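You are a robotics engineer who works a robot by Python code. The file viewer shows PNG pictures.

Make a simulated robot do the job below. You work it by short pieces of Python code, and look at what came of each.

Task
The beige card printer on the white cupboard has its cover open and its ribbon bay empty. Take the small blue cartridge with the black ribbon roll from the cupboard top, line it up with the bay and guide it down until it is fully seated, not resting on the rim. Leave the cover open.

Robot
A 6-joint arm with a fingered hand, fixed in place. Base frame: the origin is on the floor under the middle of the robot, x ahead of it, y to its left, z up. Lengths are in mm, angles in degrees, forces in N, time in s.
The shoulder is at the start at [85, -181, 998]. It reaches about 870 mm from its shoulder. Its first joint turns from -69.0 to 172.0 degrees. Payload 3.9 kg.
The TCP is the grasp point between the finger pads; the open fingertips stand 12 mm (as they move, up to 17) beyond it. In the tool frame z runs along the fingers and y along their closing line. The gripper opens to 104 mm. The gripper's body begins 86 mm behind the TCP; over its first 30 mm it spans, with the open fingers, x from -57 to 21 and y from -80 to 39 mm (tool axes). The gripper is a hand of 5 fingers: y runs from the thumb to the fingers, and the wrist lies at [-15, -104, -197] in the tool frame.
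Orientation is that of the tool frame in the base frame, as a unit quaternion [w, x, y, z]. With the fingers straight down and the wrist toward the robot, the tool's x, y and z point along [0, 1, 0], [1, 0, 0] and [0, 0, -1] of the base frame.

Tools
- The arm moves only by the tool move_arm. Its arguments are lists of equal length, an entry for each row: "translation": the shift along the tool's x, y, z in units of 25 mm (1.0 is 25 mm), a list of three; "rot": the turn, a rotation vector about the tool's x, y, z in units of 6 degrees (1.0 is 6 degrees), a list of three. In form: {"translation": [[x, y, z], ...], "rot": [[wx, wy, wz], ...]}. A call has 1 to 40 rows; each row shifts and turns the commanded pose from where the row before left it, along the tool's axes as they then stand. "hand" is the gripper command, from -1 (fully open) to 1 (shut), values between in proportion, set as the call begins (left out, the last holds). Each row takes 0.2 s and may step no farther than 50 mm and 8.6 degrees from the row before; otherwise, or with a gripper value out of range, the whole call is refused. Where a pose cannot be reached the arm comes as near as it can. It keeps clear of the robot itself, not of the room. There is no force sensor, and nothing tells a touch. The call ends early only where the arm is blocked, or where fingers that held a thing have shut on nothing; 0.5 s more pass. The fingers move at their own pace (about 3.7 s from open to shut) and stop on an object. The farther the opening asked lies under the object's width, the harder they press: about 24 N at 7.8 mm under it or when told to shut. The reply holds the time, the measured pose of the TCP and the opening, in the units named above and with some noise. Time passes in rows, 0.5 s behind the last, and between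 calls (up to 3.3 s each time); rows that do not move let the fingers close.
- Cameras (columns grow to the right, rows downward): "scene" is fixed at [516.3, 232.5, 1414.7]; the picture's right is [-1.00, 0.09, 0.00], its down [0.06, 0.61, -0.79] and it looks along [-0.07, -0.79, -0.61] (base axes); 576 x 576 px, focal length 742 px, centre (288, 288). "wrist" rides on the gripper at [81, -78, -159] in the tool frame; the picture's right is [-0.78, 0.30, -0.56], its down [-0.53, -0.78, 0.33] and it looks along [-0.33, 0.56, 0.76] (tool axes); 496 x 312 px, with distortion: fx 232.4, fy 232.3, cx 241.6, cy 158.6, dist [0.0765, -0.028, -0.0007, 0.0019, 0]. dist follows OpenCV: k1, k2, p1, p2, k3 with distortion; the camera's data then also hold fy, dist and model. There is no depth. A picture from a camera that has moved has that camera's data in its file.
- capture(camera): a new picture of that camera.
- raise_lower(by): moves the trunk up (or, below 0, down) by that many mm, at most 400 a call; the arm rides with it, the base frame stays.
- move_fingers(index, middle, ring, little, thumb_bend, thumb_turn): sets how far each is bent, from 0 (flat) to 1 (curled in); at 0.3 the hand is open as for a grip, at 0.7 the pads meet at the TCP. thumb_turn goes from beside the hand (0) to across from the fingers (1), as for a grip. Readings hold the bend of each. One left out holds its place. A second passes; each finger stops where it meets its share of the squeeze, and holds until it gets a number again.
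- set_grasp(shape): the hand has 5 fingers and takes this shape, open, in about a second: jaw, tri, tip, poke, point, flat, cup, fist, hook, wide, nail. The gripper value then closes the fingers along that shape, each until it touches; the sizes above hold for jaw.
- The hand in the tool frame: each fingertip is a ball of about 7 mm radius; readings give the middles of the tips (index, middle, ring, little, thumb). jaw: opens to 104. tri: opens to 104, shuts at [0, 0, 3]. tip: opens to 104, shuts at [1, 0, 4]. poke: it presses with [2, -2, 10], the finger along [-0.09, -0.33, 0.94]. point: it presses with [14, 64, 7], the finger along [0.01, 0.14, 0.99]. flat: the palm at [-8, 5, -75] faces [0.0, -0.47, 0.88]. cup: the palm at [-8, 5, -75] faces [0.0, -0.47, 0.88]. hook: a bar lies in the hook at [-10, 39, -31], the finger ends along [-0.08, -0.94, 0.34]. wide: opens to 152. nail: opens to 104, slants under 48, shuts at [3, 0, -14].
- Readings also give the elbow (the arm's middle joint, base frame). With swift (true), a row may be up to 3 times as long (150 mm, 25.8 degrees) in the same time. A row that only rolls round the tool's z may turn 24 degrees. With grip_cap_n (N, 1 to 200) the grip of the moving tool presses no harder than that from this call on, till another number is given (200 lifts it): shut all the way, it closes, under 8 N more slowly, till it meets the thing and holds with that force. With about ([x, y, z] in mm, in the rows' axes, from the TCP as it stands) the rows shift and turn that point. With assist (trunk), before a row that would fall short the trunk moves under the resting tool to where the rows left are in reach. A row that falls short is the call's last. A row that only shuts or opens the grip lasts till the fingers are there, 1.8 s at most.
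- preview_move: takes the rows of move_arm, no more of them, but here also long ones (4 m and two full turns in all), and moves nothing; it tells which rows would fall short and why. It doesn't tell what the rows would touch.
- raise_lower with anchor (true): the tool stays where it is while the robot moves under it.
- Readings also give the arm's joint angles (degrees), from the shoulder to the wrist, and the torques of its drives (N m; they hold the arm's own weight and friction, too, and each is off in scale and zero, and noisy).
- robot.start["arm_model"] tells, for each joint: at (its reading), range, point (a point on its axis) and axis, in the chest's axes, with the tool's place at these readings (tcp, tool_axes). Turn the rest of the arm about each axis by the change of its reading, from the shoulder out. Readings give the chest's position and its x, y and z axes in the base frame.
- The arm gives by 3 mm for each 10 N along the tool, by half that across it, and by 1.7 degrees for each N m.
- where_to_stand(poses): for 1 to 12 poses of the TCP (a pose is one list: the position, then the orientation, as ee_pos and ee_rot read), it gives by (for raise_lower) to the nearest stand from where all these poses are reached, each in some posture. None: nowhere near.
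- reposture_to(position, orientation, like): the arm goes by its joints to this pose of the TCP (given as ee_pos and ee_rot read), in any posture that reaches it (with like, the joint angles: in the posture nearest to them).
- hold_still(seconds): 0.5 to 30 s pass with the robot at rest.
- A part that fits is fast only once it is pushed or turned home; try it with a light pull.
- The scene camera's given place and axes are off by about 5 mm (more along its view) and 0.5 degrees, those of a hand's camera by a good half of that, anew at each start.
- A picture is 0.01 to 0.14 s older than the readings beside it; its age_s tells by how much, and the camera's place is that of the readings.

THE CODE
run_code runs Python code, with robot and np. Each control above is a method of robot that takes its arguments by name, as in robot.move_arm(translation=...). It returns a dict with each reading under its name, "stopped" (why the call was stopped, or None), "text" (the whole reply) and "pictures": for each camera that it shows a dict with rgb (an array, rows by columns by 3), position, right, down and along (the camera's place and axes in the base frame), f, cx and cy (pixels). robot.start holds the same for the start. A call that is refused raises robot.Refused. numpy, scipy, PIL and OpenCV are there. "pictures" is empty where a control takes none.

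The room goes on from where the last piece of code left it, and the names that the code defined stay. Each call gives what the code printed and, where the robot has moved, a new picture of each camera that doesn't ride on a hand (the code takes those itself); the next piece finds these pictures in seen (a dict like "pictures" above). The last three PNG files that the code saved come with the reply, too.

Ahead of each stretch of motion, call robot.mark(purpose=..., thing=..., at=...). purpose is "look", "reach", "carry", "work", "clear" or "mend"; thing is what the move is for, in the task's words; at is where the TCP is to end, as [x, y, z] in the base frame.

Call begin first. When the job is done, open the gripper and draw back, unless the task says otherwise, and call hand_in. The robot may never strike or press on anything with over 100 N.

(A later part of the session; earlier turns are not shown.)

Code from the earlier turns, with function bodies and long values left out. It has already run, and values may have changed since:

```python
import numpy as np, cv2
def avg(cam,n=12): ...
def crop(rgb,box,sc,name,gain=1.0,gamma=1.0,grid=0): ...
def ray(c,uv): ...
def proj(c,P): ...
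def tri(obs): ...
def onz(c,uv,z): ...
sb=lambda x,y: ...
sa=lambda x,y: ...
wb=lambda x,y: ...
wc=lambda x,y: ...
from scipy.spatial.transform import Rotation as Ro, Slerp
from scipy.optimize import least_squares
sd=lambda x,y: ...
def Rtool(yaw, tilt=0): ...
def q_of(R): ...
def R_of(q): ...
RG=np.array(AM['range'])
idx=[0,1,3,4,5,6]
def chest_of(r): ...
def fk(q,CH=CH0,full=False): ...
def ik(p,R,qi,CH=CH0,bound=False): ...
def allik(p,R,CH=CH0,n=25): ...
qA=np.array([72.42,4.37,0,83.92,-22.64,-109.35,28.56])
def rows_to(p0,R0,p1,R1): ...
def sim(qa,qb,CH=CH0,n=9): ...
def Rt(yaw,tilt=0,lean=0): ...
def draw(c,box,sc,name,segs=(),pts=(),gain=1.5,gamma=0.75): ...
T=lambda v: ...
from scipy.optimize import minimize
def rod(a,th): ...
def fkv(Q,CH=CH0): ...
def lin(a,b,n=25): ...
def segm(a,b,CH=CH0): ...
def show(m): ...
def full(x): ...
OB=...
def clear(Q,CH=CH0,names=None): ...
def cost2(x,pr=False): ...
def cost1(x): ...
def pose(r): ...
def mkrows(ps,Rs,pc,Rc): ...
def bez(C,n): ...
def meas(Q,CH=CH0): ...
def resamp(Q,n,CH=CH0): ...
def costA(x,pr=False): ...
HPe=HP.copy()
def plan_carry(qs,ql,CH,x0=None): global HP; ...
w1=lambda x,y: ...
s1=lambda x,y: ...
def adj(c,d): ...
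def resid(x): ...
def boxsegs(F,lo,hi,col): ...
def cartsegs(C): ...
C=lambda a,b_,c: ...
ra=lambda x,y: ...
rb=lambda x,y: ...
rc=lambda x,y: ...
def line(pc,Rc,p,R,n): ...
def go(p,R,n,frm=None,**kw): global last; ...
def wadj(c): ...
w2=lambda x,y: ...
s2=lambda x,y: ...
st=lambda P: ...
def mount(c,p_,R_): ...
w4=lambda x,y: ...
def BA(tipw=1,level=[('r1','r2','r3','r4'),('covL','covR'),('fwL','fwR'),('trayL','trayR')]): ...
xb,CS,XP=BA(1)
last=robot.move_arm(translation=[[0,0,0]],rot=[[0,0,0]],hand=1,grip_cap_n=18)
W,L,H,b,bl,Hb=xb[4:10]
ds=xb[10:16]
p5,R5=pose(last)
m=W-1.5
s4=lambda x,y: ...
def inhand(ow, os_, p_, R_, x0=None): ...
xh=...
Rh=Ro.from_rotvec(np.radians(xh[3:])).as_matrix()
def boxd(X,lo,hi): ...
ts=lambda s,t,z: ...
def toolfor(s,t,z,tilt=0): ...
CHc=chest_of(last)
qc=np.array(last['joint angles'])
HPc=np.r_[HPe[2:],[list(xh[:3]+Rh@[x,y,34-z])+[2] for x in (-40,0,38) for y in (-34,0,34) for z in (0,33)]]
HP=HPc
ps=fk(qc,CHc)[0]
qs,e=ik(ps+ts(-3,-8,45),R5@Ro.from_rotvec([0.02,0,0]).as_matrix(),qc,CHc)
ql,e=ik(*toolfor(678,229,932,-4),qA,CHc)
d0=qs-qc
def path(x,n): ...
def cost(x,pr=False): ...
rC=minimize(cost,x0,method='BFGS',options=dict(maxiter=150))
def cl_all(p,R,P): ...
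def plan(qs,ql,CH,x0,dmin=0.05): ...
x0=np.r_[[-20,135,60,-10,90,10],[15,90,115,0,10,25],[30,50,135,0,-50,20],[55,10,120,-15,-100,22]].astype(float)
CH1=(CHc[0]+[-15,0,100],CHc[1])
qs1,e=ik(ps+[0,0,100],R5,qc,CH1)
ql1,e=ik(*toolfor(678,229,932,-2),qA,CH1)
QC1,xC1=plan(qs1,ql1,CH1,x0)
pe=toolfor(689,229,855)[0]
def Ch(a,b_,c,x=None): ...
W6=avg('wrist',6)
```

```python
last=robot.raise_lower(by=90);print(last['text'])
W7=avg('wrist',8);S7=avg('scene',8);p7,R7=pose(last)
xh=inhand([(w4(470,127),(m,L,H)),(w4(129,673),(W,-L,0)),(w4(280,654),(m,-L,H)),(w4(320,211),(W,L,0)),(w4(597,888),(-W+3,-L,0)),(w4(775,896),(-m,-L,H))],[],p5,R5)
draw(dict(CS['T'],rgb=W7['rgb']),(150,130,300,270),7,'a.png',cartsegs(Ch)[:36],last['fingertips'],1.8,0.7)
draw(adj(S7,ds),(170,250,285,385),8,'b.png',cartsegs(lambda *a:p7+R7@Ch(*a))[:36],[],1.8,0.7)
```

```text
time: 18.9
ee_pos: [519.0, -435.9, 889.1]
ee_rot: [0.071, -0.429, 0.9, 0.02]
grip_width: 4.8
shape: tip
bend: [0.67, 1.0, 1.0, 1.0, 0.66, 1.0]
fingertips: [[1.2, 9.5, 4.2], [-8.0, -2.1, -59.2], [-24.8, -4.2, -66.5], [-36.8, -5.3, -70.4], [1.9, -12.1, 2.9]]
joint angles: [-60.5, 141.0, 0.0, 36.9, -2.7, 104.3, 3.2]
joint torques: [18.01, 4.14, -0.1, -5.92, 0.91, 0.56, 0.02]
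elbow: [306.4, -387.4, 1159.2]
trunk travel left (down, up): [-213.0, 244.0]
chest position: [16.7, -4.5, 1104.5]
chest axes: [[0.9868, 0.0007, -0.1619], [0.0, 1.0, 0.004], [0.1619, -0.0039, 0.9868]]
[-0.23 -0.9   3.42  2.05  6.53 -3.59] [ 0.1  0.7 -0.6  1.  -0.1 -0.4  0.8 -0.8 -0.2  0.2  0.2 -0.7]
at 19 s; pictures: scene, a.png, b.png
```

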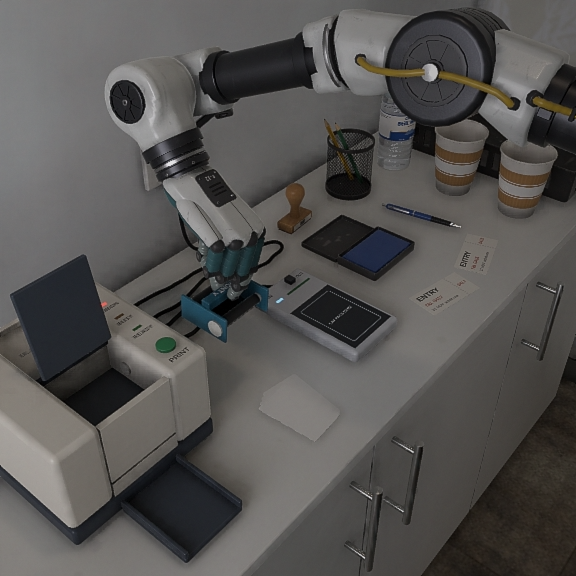

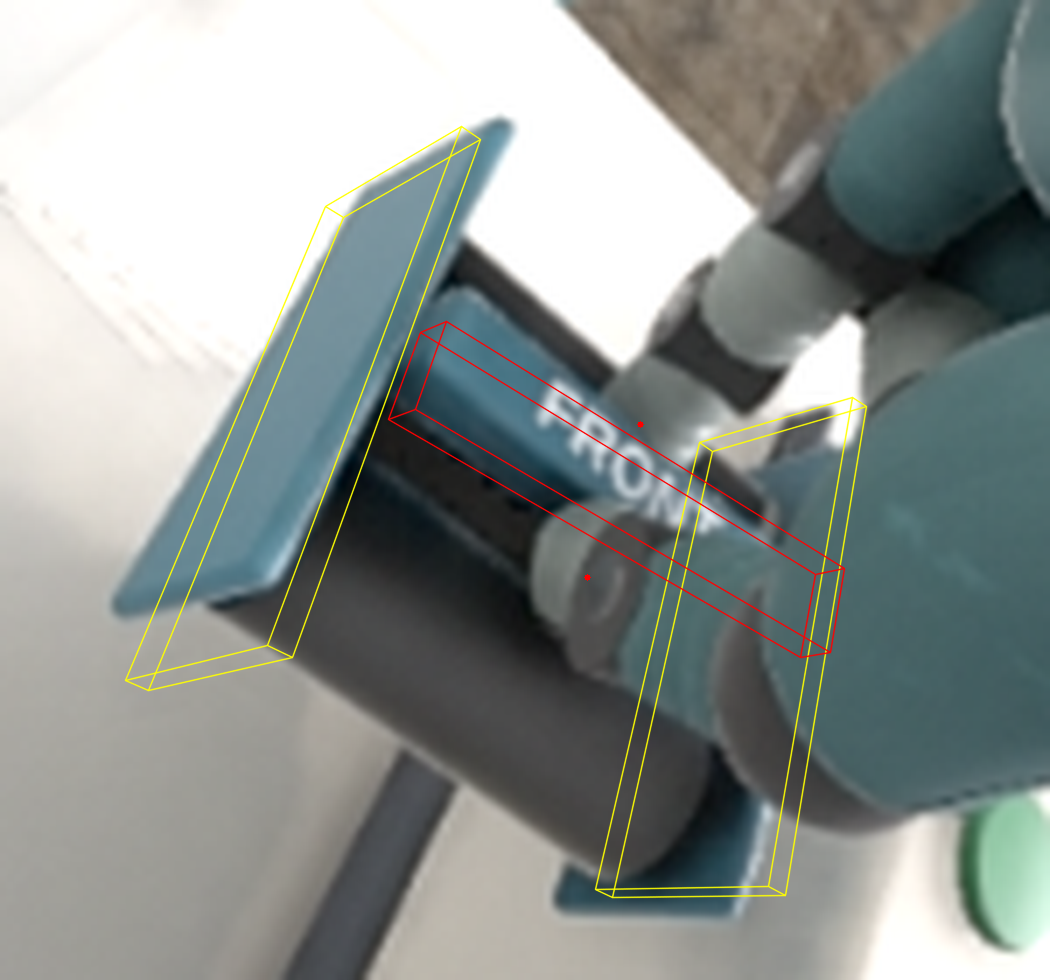

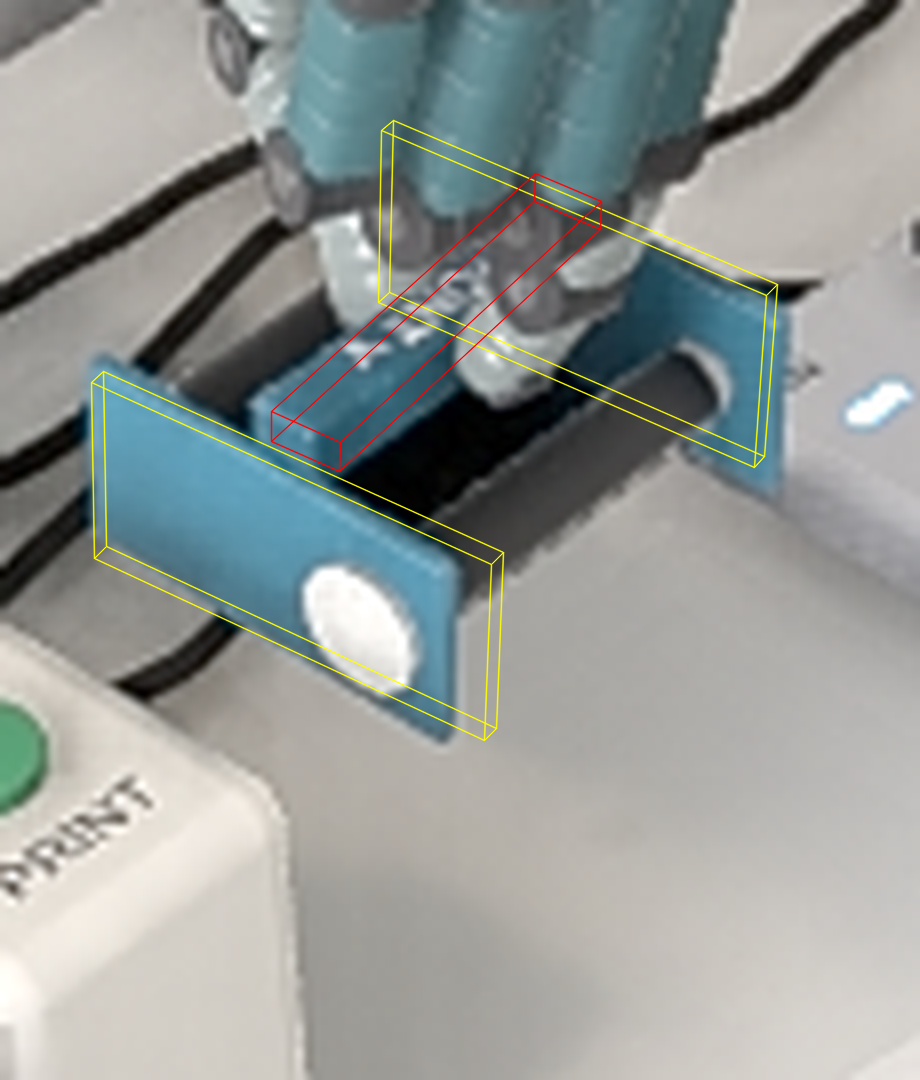

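```python
last=robot.hold_still(seconds=1.0);print(last['text'])
W8=avg('wrist',8);p8,R8=pose(last)
s7=lambda x,y:(170+x/8,250+y/8)
xh=inhand([(w4(506,117),(m,L,H)),(w4(108,610),(W,-L,0)),(w4(264,582),(m,-L,H)),(w4(362,192),(W,L,0)),(w4(552,911),(-W+3,-L,0)),(w4(733,916),(-m,-L,H))],[(s7(786,305),(m,L,H)),(s7(775,498),(m,L,0)),(s7(452,568),(-m,L,H)),(s7(446,746),(-m,L,0)),(s7(96,358),(-m,-L,H))],p7,R7)
draw(dict(CS['T'],rgb=W8['rgb']),(150,130,300,270),7,'a.png',cartsegs(Ch)[:36],last['fingertips'],1.8,0.7)
```

```text
time: 19.9
ee_pos: [518.2, -434.8, 890.9]
ee_rot: [0.071, -0.429, 0.9, 0.02]
grip_width: 4.7
shape: tip
bend: [0.67, 1.0, 1.0, 1.0, 0.66, 1.0]
fingertips: [[1.2, 9.5, 4.2], [-8.0, -2.1, -59.2], [-24.8, -4.2, -66.5], [-36.8, -5.3, -70.4], [1.4, -12.1, 2.9]]
joint angles: [-60.2, 141.0, 0.0, 37.1, -2.9, 104.2, 3.2]
joint torques: [18.18, 4.52, -0.05, -6.36, 0.97, 0.69, -0.01]
elbow: [301.8, -391.5, 1162.2]
trunk travel left (down, up): [-213.0, 244.0]
chest position: [16.4, -4.3, 1104.5]
chest axes: [[0.9869, 0.0006, -0.1616], [0.0, 1.0, 0.0038], [0.1616, -0.0038, 0.9869]]
[ 0.05 -0.54  4.07  2.38  7.33  4.16] [ 0.6  0.7  0.   0.5 -0.2 -0.1 -0.  -0.2 -0.2 -0.7 -0.1 -0.4 -0.2  1.7 -0.2 -1.1 -0.1 -0.   0.3 -0.6 -0.1 -0.5]
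at 20 s; pictures: scene, a.png
```

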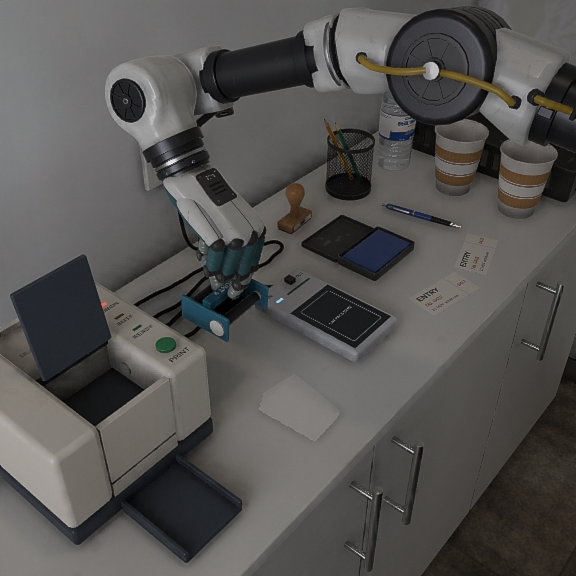

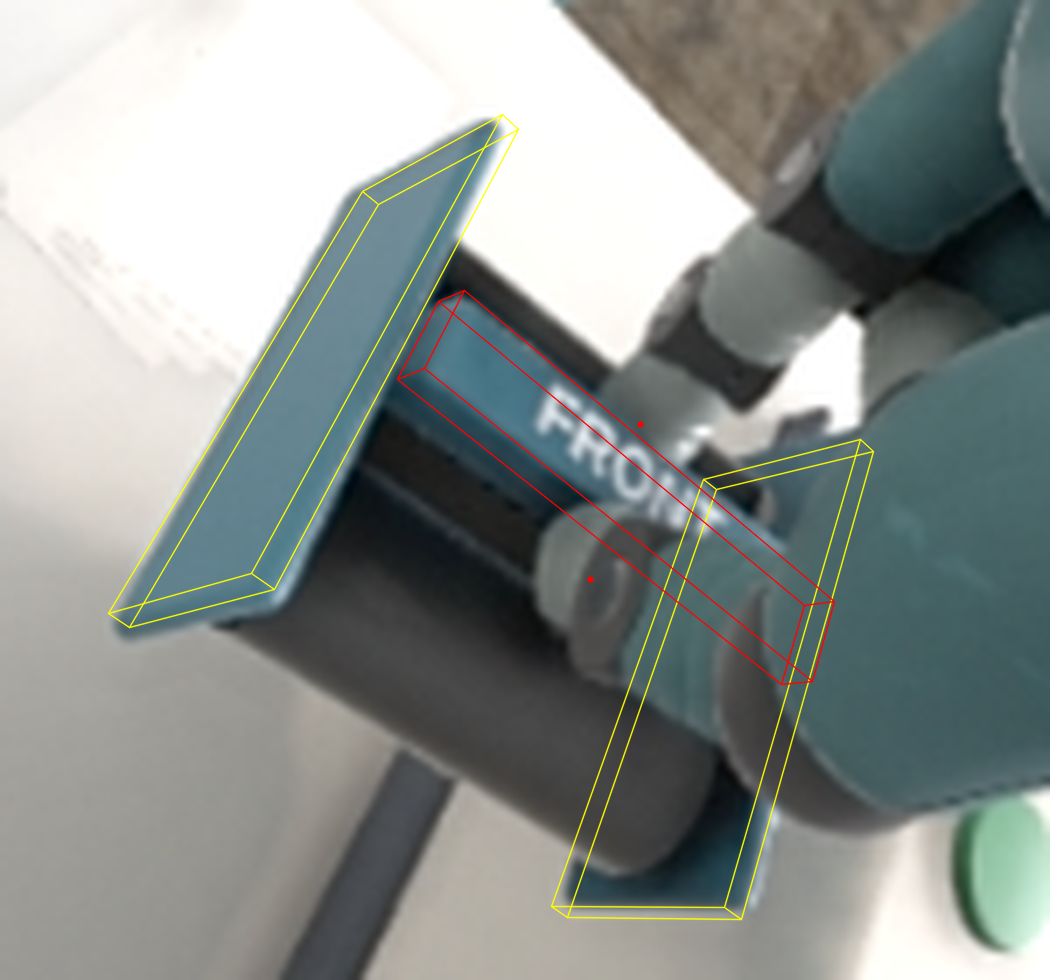

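```python
xh[5]=2.0;Rh=Ro.from_rotvec(np.radians(xh[3:])).as_matrix()
HP=np.r_[HPe[2:],[list(xh[:3]+Rh@[x,y,34-z])+[2] for x in (-40,0,38) for y in (-34,0,34) for z in (0,33)]]
qc=np.array(last['joint angles']);CHr=chest_of(last)
pf,Rf=fk(qc,CHr);print(pf-p8,np.degrees(Ro.from_matrix(R8.T@Rf).as_rotvec()))
CH2=(CHr[0]-(pf-p8),CHr[1])
for z in (855,930): print(ik(*toolfor(688,229,z),qA,CH2)[0])
ql2,e=ik(*toolfor(681,229,928,-1),qA,CH2)
QC2,xC2=plan(qc,ql2,CH2,xC1,dmin=0.06)
for n in (40,38):
    P_,R_,_,_=fkv(resamp(QC2,n,CH2),CH2);rw=mkrows(P_,R_,p8,Rf)
    print(n,np.linalg.norm(rw['translation'],axis=1).max()*25,np.linalg.norm(rw['rot'],axis=1).max()*6,robot.preview_move(**rw)['text'])
```

```text
[0.49 2.45 2.82] [ 0.25  0.12 -0.13]
[ 56.22   0.33   0.    74.69 -30.11 -93.82  30.64]
[  64.34    0.37    0.     74.88  -30.64 -100.97   26.35]
cost 8168.896798885602
len 357.3403127053394 ang 208.28379763464696 tilt 58.83554243112677 det -0.04071826155105344
[[ -60  141   37   -3  104    3  518 -435  891   24   82  122  115  -84]
 [ -51  130   46    4   95    7  519 -461  914   32   96  117  130  -91]
 [ -42  121   57   10   85   10  523 -467  928   45   86  131  141  -87]
 [ -33  111   69   16   70   11  538 -469  940   53   69  158  147  -67]
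 [ -22  100   82   20   48   12  563 -475  949   41   64  149  153  -35]
 [ -10   87   94   22   22   11  586 -483  954   43   58  130  156   -9]
 [   2   74  104   22   -9    8  598 -483  957   40   47  127  159   -6]
 [  15   60  113   19  -39    5  594 -474  964   43   45  130  158  -21]
 [  26   46  118   13  -67    3  578 -457  971   50   45  151  112  -38]
 [  37   32  118    5  -88    2  562 -434  971   47   42  181   94  -53]
 [  46   20  113   -6 -101    4  561 -402  965   38   30  211   99  -72]
 [  53    9  102  -18 -105   10  584 -366  954   35   26  229  122 -104]
 [  61    1   83  -29 -102   22  630 -329  938   22   12  233  156 -143]]
40 21.54607921718224 7.080734083554371 every row is in reach
fingertips at the last pose, as now bent (base frame): [[652.0, -326.0, 928.0], [641.0, -316.0, 991.0], [628.0, -326.0, 1000.0], [620.0, -334.0, 1005.0], [637.0, -311.0, 928.0]]
38 22.68363296500287 7.479323575762393 every row is in reach
fingertips at the last pose, as now bent (base frame): [[652.0, -326.0, 927.0], [641.0, -317.0, 990.0], [628.0, -327.0, 999.0], [619.0, -334.0, 1005.0], [637.0, -312.0, 927.0]]
at 20 s; pictures: scene
```

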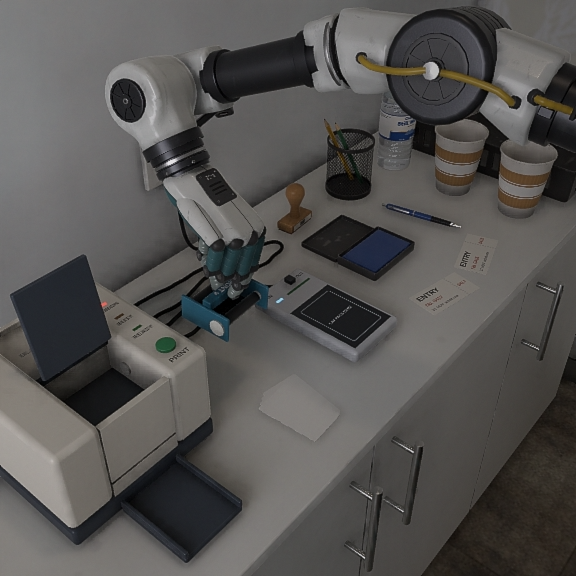

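```python
P_,R_,_,_=fkv(resamp(QC2,40,CH2),CH2);rw=mkrows(P_,R_,p8,Rf)
last=robot.move_arm(**rw);print(last['text'])
W9=avg('wrist',10);S9=avg('scene',10);p9,R9=pose(last)
bay=boxsegs(ts,(647,185,821),(735,273,864.6),(0,255,255))
draw(wadj(mount(W9,p9,R9)),(120,100,320,300),5,'a.png',bay+cartsegs(lambda *a:p9+R9@Ch(*a))[:36],[],1.5,0.7)
draw(adj(S9,ds),(10,270,190,450),6,'b.png',bay+cartsegs(lambda *a:p9+R9@Ch(*a))[:36],[],1.6,0.7)
```

```text
time: 28.3
ee_pos: [644.6, -319.3, 932.9]
ee_rot: [0.052, 0.915, 0.398, -0.051]
grip_width: 4.8
shape: tip
bend: [0.68, 1.0, 1.0, 1.0, 0.66, 1.0]
fingertips: [[2.3, 8.3, 3.7], [-8.0, -2.1, -59.2], [-24.8, -4.2, -66.5], [-36.8, -5.3, -70.4], [0.7, -12.3, 3.1]]
joint angles: [62.5, -0.5, 0.0, 76.8, -32.2, -100.5, 26.1]
joint torques: [19.39, 1.03, -0.04, 6.09, -1.05, 0.69, 0.01]
elbow: [331.8, -179.3, 929.5]
joints allow a turn about the tool's z of: [70.0, -120.0]
trunk travel left (down, up): [-213.0, 244.0]
chest position: [15.5, -2.8, 1107.2]
chest axes: [[0.9873, 0.0003, -0.1587], [0.0, 1.0, 0.002], [0.1587, -0.002, 0.9873]]
at 28 s; pictures: scene, a.png, b.png
```

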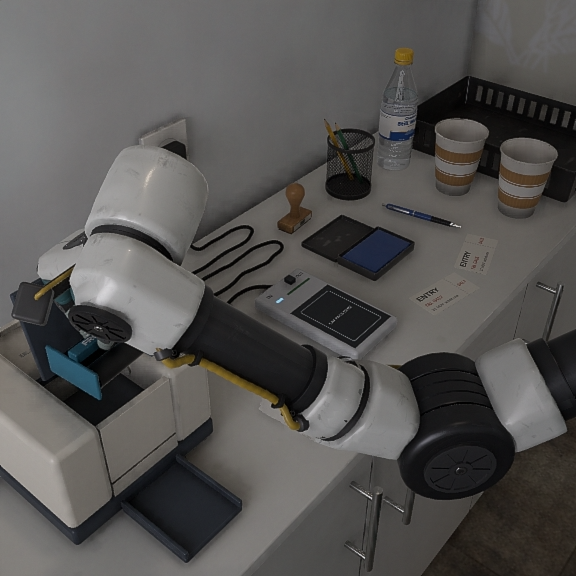

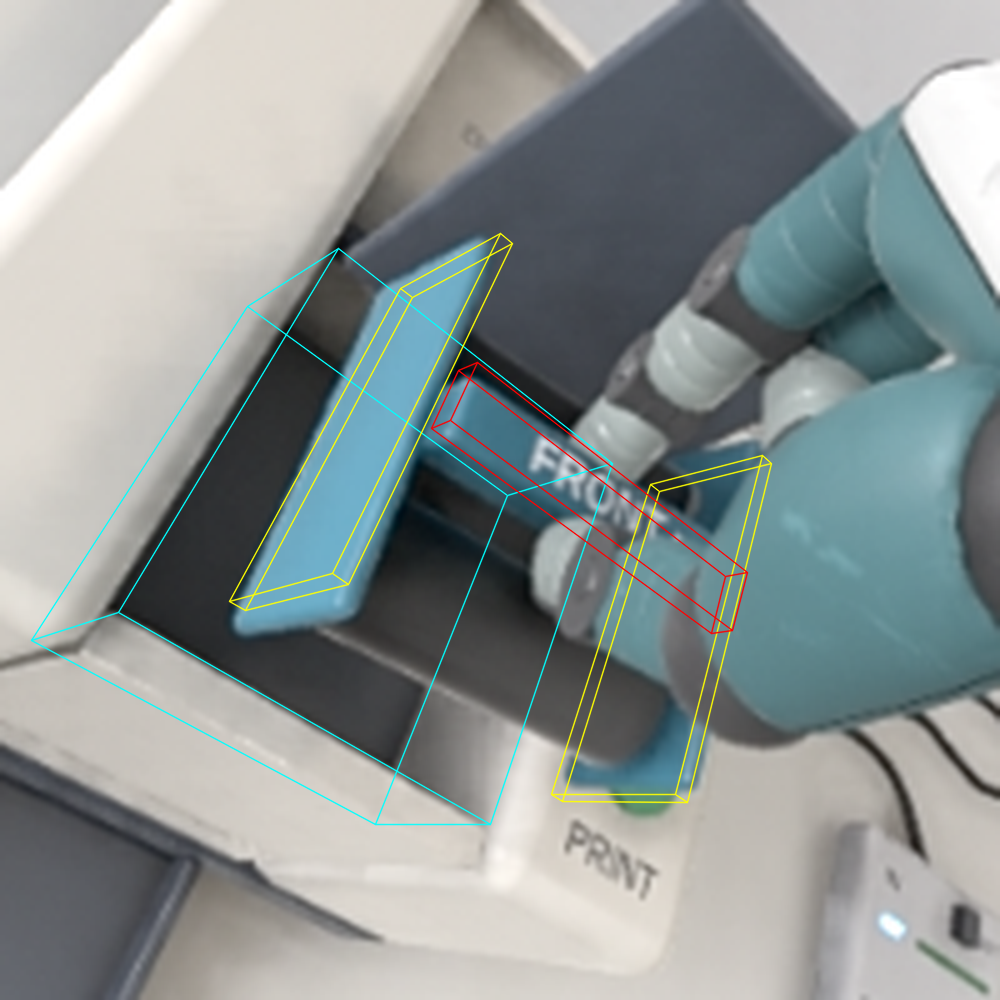

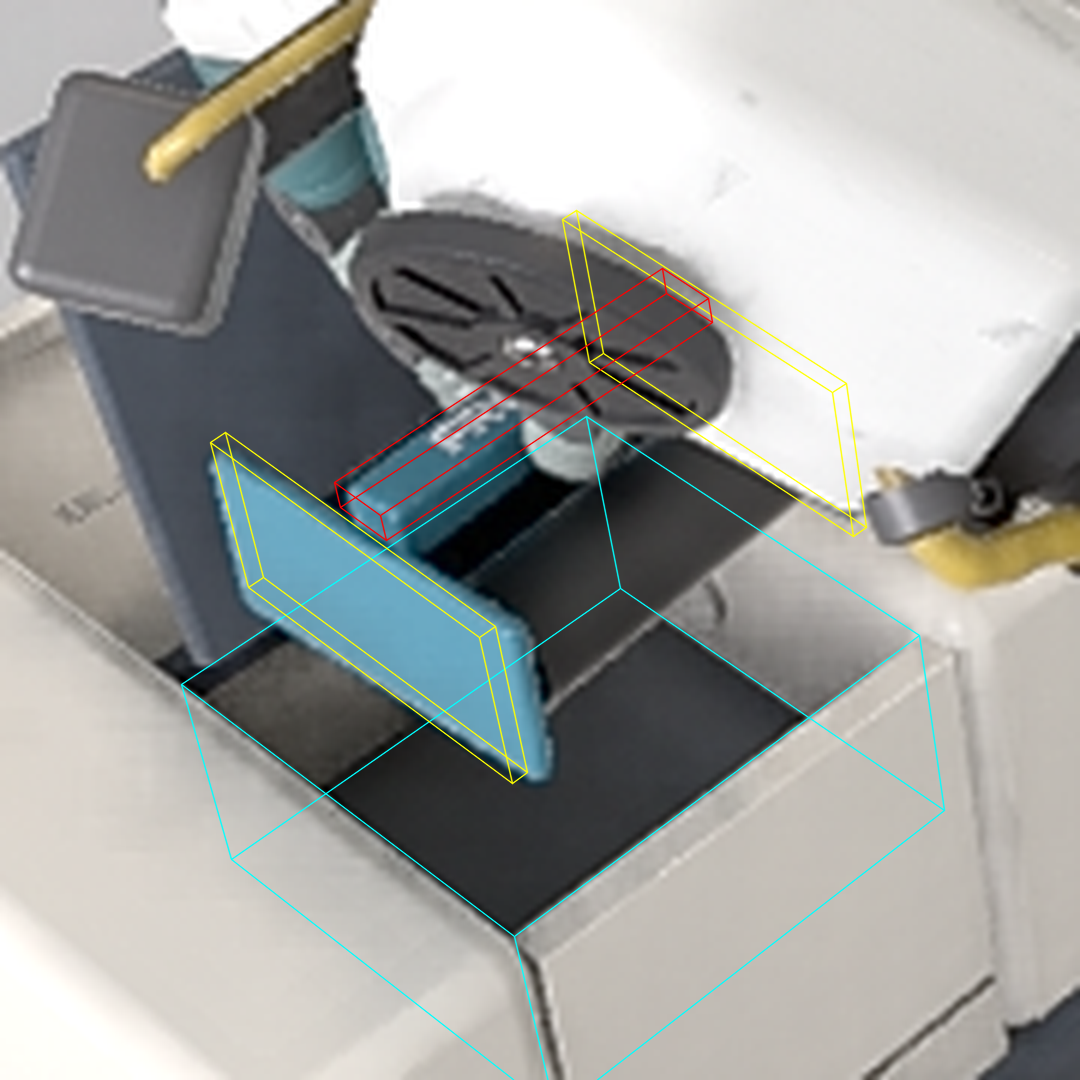

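```python
w9=lambda x,y:(120+x/5,100+y/5); s9=lambda x,y:(10+x/6,270+y/6)
xh=inhand([(w9(484,237),(m,L,H)),(w9(229,632),(W,-L,0)),(w9(347,615),(m,-L,H)),(w9(378,291),(W,L,0)),(w9(567,783),(-W+3,-L,0)),(w9(692,791),(-m,-L,H))],[(s9(215,455),(m,L,H)),(s9(520,620),(m,-L,H)),(s9(543,786),(m,-L,0)),(s9(243,604),(W,L,0))],p9,R9)
Rh=Ro.from_rotvec(np.radians(xh[3:])).as_matrix()
def report(p_,R_):
    print('bar',st(p_+R_@xh[:3]),'rot off',np.degrees(Ro.from_matrix(Rtool(-45).T@R_@Rh).as_rotvec()))
    print([st(p_+R_@Ch(x,y,0)).round(1) for x in (W,-W) for y in (L,-L)])
report(p9,R9)
crop(W9['rgb'],(60,40,330,312),4,'a.png',1.3,0.7)
```

```text
[ 0.76 -1.72  2.66  1.81  8.52 -3.46] [ 0.6  0.7  0.1  0.  -0.1  0.1 -0.1 -0.2 -0.9  0.3  0.6 -0.4 -0.3 -0.2 -0.4  1.4  0.4 -1.6 -0.3  0.5]
bar [680.   230.36 930.07] rot off [-1.07  0.71 -5.57]
[array([710.3, 271.3, 897.2]), array([643.6, 264.8, 895.9]), array([717.6, 196.8, 896.3]), array([650.9, 190.3, 895. ])]
at 28 s; pictures: a.png
```

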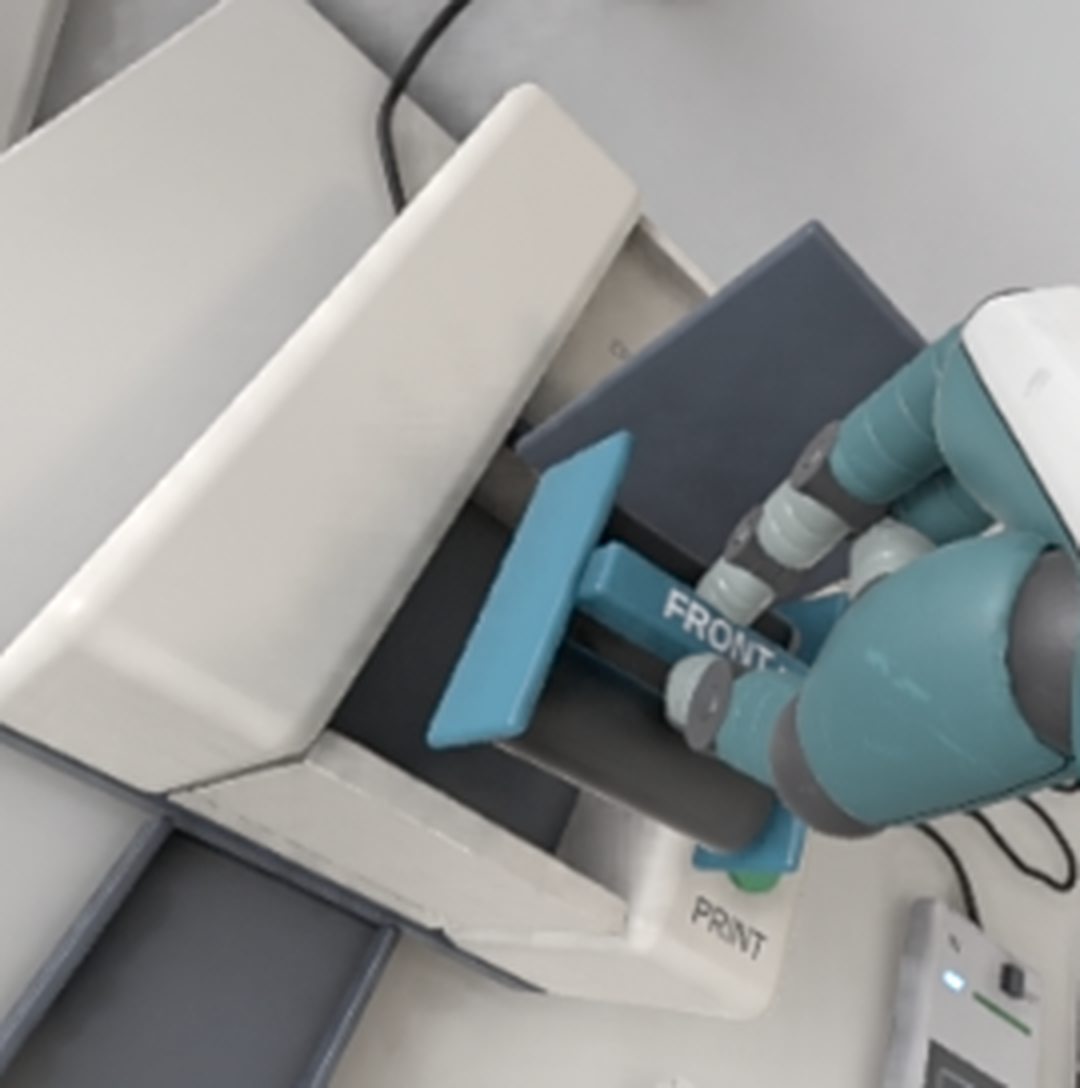

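```python
c9=wadj(mount(W9,p9,R9));w9b=lambda x,y:(60+x/4,40+y/4)
for k,u,z in (('inL',(332,728),864.6),('outL',(305,757),864.6),('outR',(628,920),864.6),('inR',(625,900),864.6),('floorR',(560,852),821),('floorRear',(475,500),821),('hinge',(512,447),864.6),('cov',(528,462),872)): print(k,st(onz(c9,w9b(*u),z)))
xh9=xh.copy();Rh=Ro.from_rotvec(np.radians([xh[3],xh[4],-2.5])).as_matrix()
go(*toolfor(688.5,229.5,907),6)
WA=avg('wrist',10);SA=avg('scene',10);pA,RA=pose(last);report(pA,RA)
draw(wadj(mount(WA,pA,RA)),(120,100,320,300),5,'a.png',bay+cartsegs(lambda *a:pA+RA@Ch(*a))[:36],[],1.3,0.7)
draw(adj(SA,ds),(10,270,190,450),6,'b.png',bay+cartsegs(lambda *a:pA+RA@Ch(*a))[:36],[],1.6,0.7)
```

```text
inL [647.02 273.59 864.6 ]
outL [639.52 275.24 864.6 ]
outR [642.27 184.05 864.6 ]
inR [645.95 186.87 864.6 ]
floorR [660.42 184.74 821.  ]
floorRear [738.43 260.75 821.  ]
hinge [732.98 271.42 864.6 ]
cov [727.27 267.7  872.  ]
time: 30.7
ee_pos: [650.7, -327.3, 908.5]
ee_rot: [0.04, 0.931, 0.358, -0.063]
grip_width: 4.8
shape: tip
bend: [0.68, 1.0, 1.0, 1.0, 0.66, 1.0]
fingertips: [[1.4, 7.6, 4.8], [-8.0, -2.1, -59.2], [-24.8, -4.2, -66.5], [-36.8, -5.3, -70.4], [0.4, -13.1, 2.9]]
joint angles: [62.9, 0.0, 0.0, 70.6, -33.3, -99.2, 32.0]
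joint torques: [20.43, 1.75, -0.14, 6.21, -1.25, 0.6, -0.01]
elbow: [336.2, -181.6, 930.1]
joints allow a turn about the tool's z of: [60.0, -120.0]
trunk travel left (down, up): [-213.0, 244.0]
chest position: [15.4, -2.8, 1107.2]
chest axes: [[0.9873, 0.0004, -0.1586], [0.0, 1.0, 0.0021], [0.1586, -0.0021, 0.9873]]
bar [689.93 229.13 905.71] rot off [0.31 0.1  0.45]
[array([722.9, 266.9, 871.5]), array([655.9, 266.3, 872. ]), array([723.6, 192. , 871.4]), array([656.5, 191.5, 871.9])]
at 31 s; pictures: scene, a.png, b.png
```

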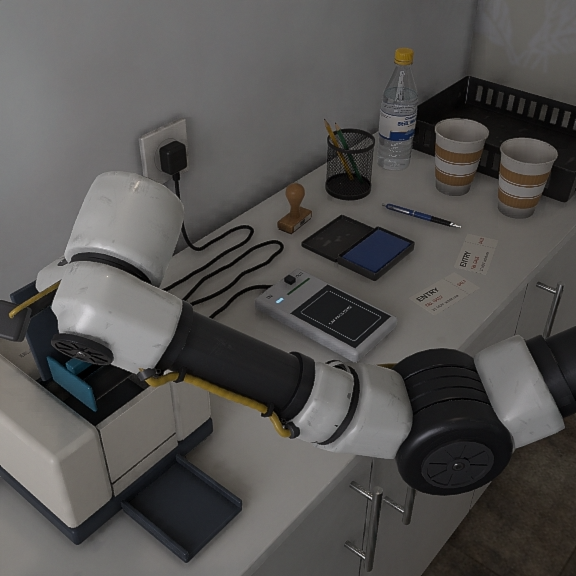

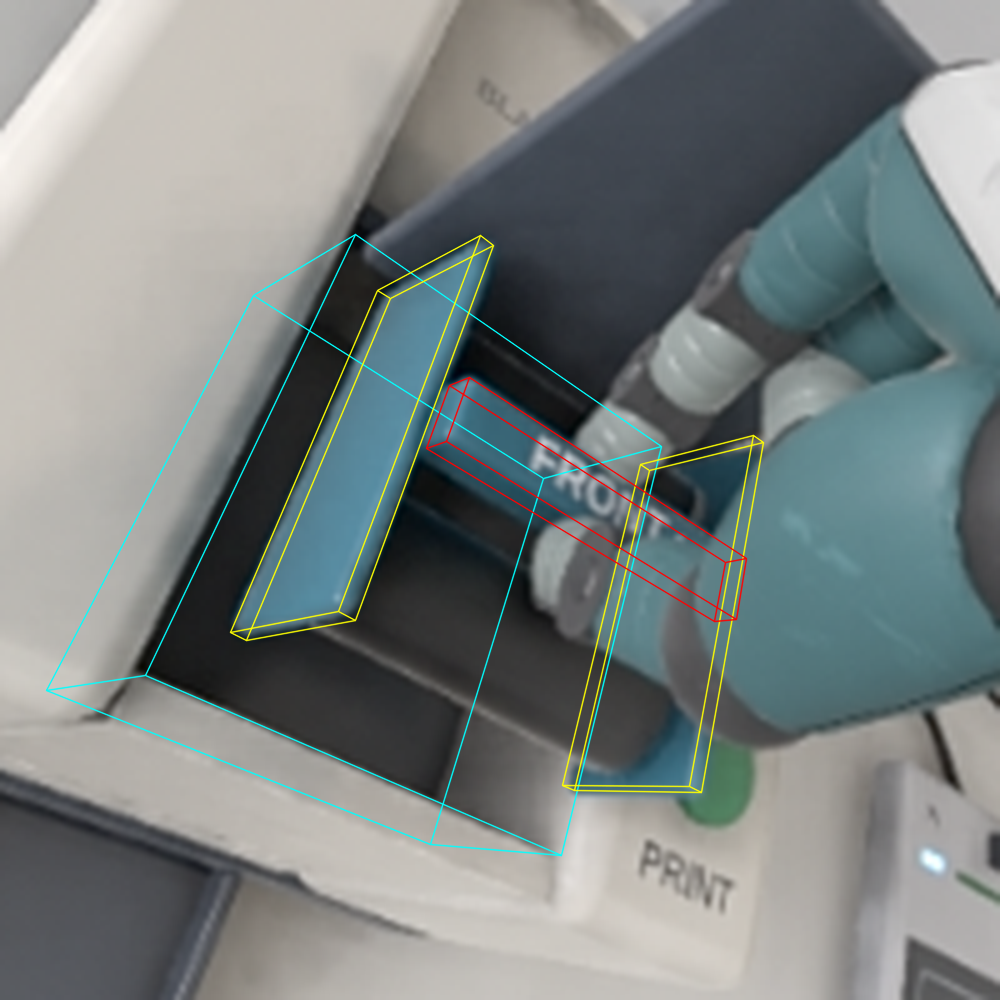

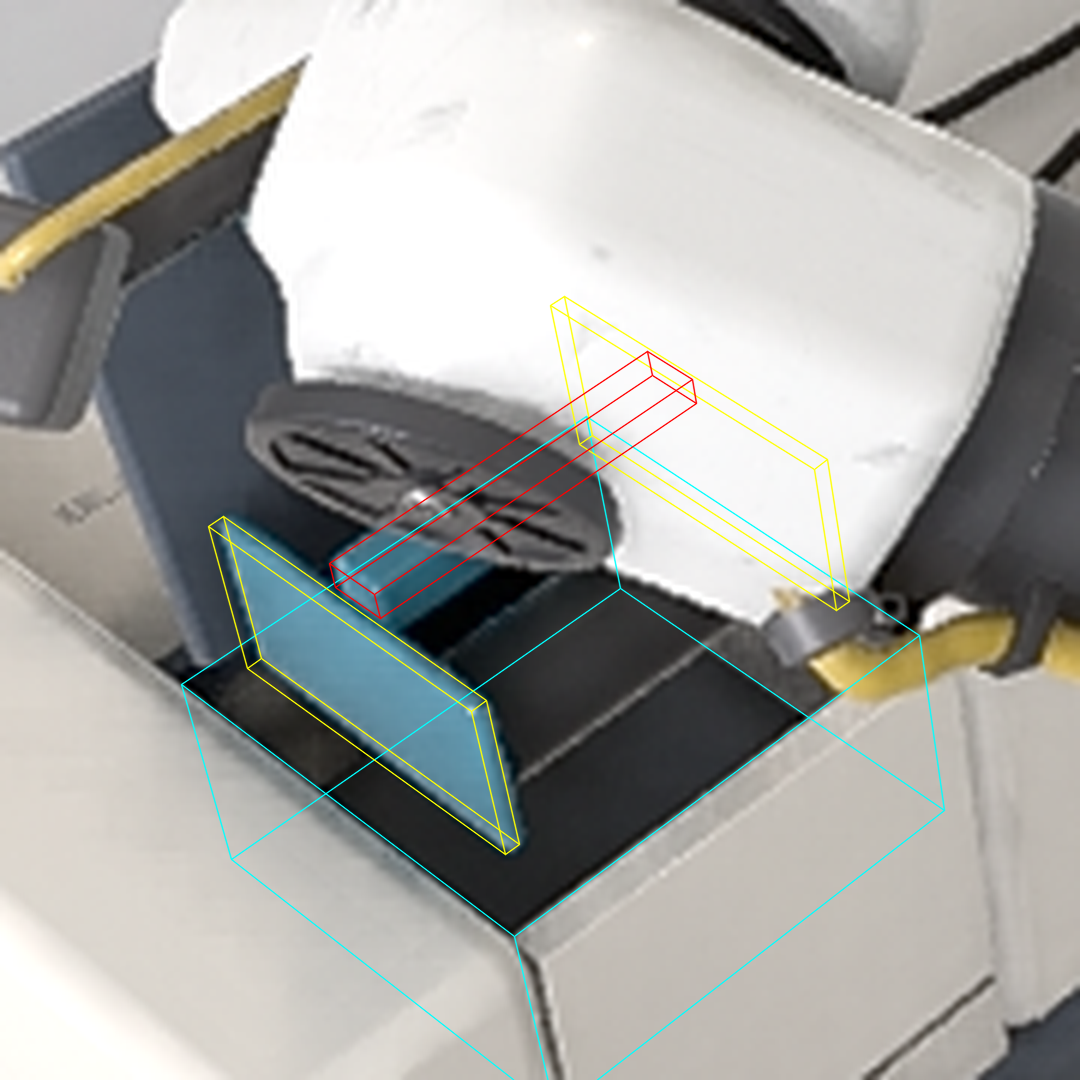

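```python
Rh=Ro.from_rotvec(np.radians([xh[3],xh[4],-2.5])).as_matrix()
pt,Rt_=toolfor(689,230.3,855);print(pt)
go(pt,Rt_,12)
def look():
    global WA,SA,pA,RA
    WA=avg('wrist',10);SA=avg('scene',10);pA,RA=pose(last);report(pA,RA)
    draw(wadj(mount(WA,pA,RA)),(120,100,320,300),5,'a.png',bay+cartsegs(lambda *a:pA+RA@Ch(*a))[:36],[],1.5,0.55)
    crop(WA['rgb'],(120,100,320,300),5,'c.png',1.5,0.5)
    draw(adj(SA,ds),(10,270,190,450),6,'b.png',bay+cartsegs(lambda *a:pA+RA@Ch(*a))[:36],[],1.6,0.6)
look()
```

```text
[ 650.88 -325.79  857.8 ]
time: 33.5
ee_pos: [650.5, -325.2, 858.0]
ee_rot: [0.042, 0.93, 0.361, -0.059]
grip_width: 4.7
shape: tip
bend: [0.68, 1.0, 1.0, 1.0, 0.66, 1.0]
fingertips: [[1.4, 7.6, 4.8], [-8.0, -2.1, -59.2], [-24.8, -4.2, -66.5], [-36.8, -5.3, -70.4], [0.9, -13.4, 3.6]]
joint angles: [57.4, -0.2, 0.0, 70.6, -33.0, -94.1, 35.0]
joint torques: [18.43, 0.47, -0.05, 6.07, -1.01, 0.49, 0.02]
elbow: [318.6, -178.2, 905.3]
joints allow a turn about the tool's z of: [60.0, -120.0]
trunk travel left (down, up): [-213.0, 244.0]
chest position: [15.3, -2.9, 1107.2]
chest axes: [[0.9874, 0.0003, -0.1584], [0.0, 1.0, 0.0021], [0.1584, -0.0021, 0.9874]]
bar [688.32 230.47 855.2 ] rot off [-0.06  0.43  0.06]
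[array([721.2, 268.7, 821.5]), array([654.2, 267.6, 821.5]), array([722.4, 193.8, 820.9]), array([655.4, 192.8, 820.9])]
at 33 s; pictures: scene, a.png, c.png, b.png
```

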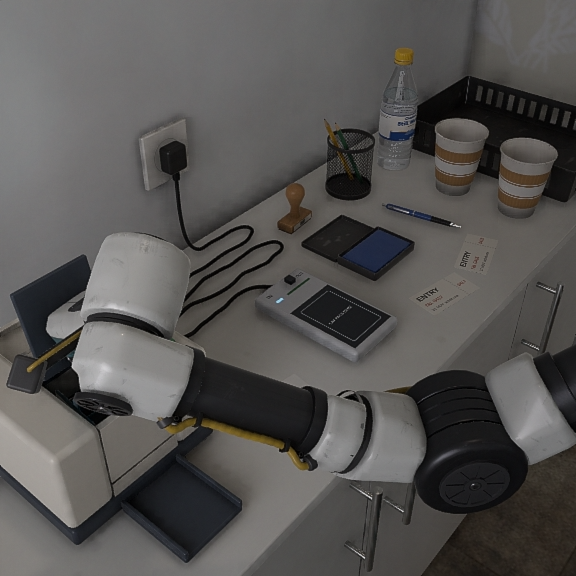

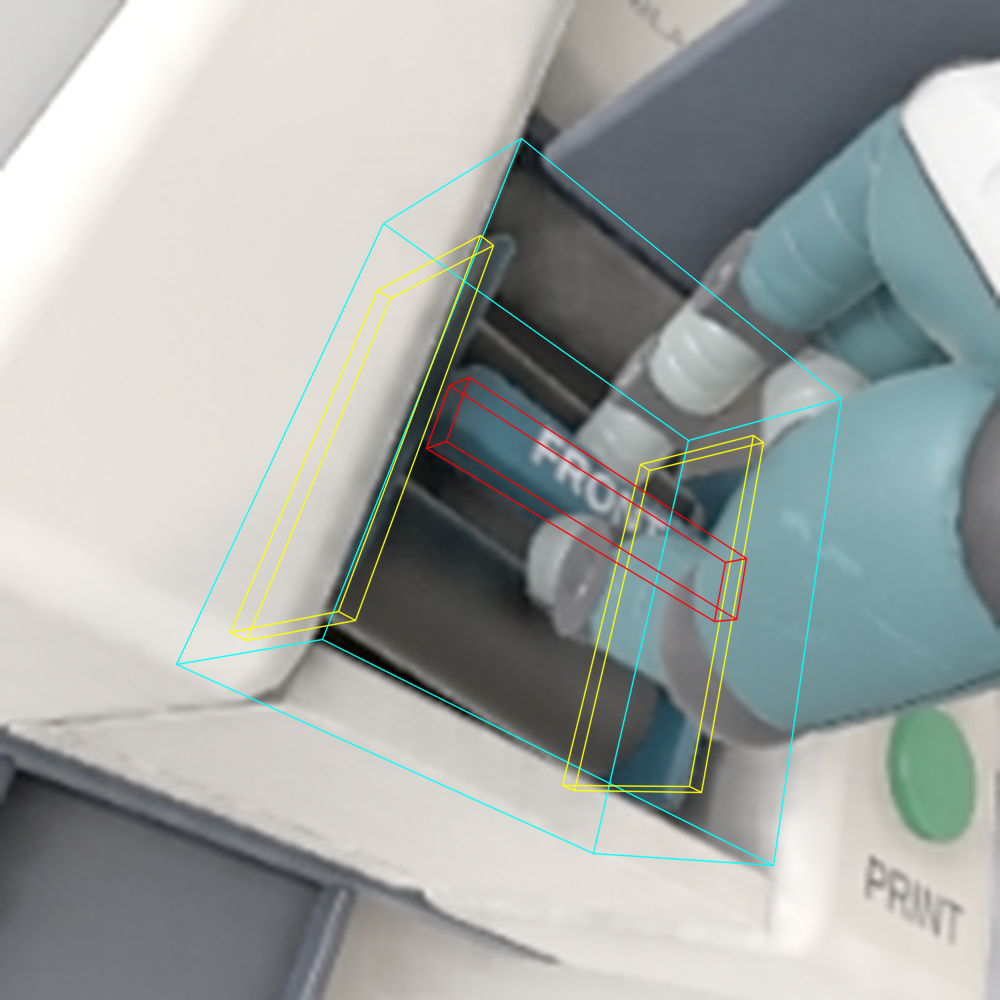

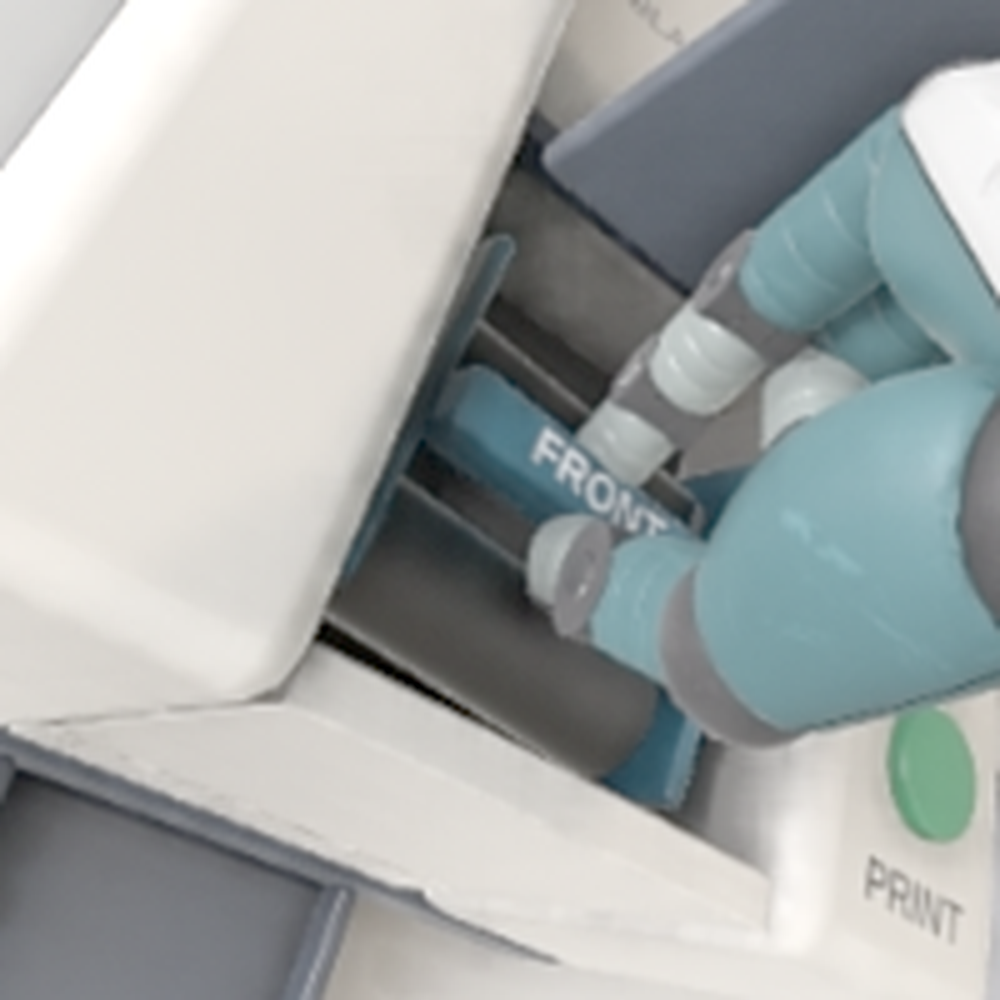

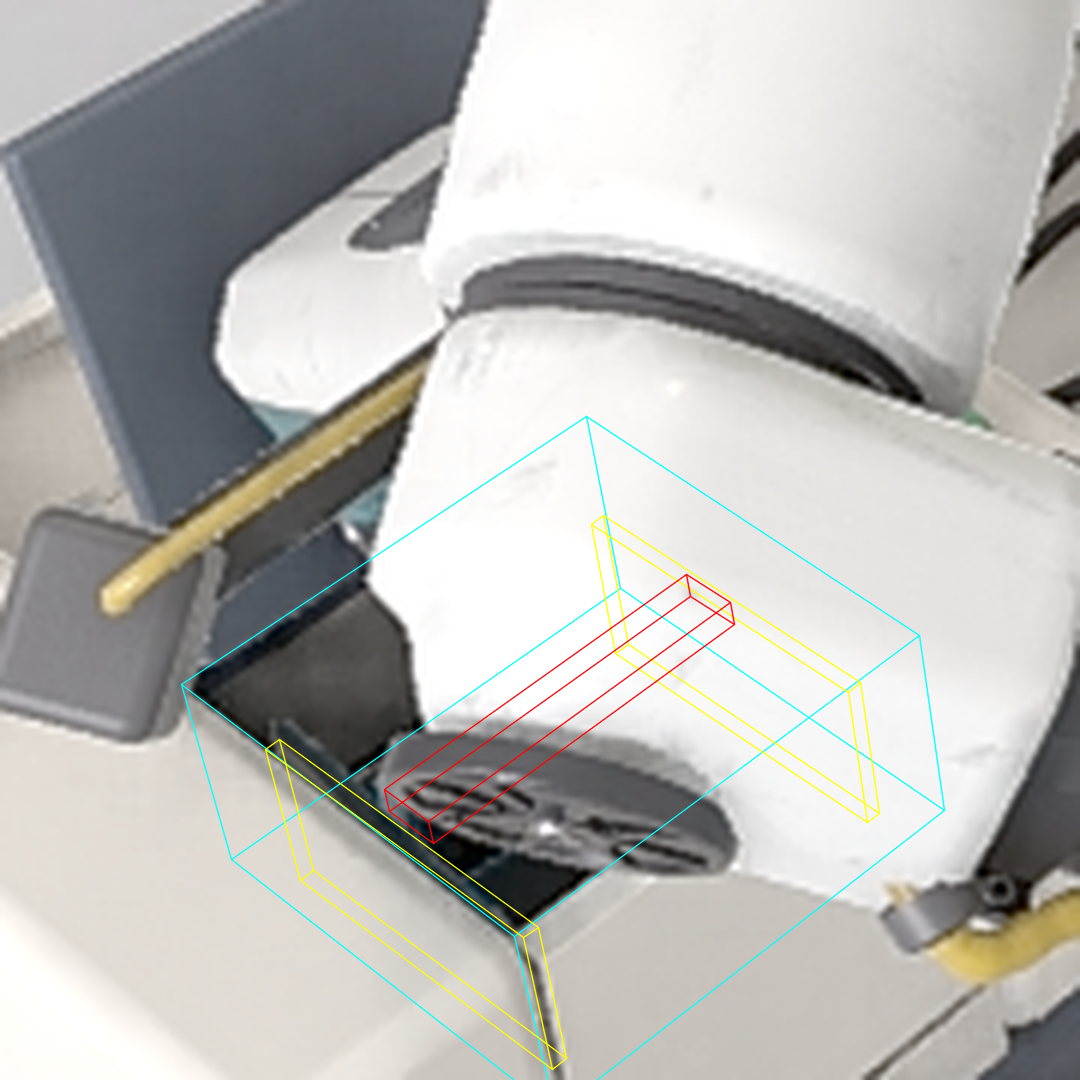

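```python
prev=last
Rn=Ro.from_rotvec([0,0,np.radians(2.5)]).as_matrix()@RA
go(pA+[0,0,-4],Rn,4)
def force(a,b_):
    J=fkv(np.array([b_['joint angles']]),chest_of(b_))[3][0][:3]*0.3
    dt=(np.array(b_['joint torques'])-a['joint torques'])[idx]
    wv=np.array([.3,.3,.7,2,2,2]);return np.linalg.lstsq(J.T*wv[:,None],dt*wv,rcond=None)[0]
print('force',force(prev,last));look()
```

```text
time: 34.4
ee_pos: [650.7, -323.9, 858.1]
ee_rot: [0.044, 0.922, 0.379, -0.059]
grip_width: 5.2
shape: tip
bend: [0.68, 1.0, 1.0, 1.0, 0.66, 1.0]
fingertips: [[1.4, 7.6, 4.8], [-8.0, -2.1, -59.2], [-24.8, -4.2, -66.5], [-36.8, -5.3, -70.4], [1.0, -11.3, 2.7]]
joint angles: [56.8, 0.0, 0.0, 71.6, -32.0, -93.2, 33.1]
joint torques: [14.78, 1.82, 0.12, 4.5, -0.57, -0.01, -0.17]
elbow: [316.3, -182.1, 901.5]
joints allow a turn about the tool's z of: [60.0, -120.0]
trunk travel left (down, up): [-213.0, 244.0]
chest position: [13.5, -2.0, 1105.8]
chest axes: [[0.9875, 0.0004, -0.1576], [-0.0001, 1.0, 0.0015], [0.1576, -0.0015, 0.9875]]
force [-0.38 -1.72 -5.52]
bar [687.53 231.47 855.3 ] rot off [-0.1   0.29 -2.21]
[array([719. , 270.9, 821.5]), array([652. , 267.2, 821.5]), array([723.1, 196.1, 821.1]), array([656.1, 192.4, 821.1])]
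at 34 s; pictures: scene, a.png, c.png, b.png
```

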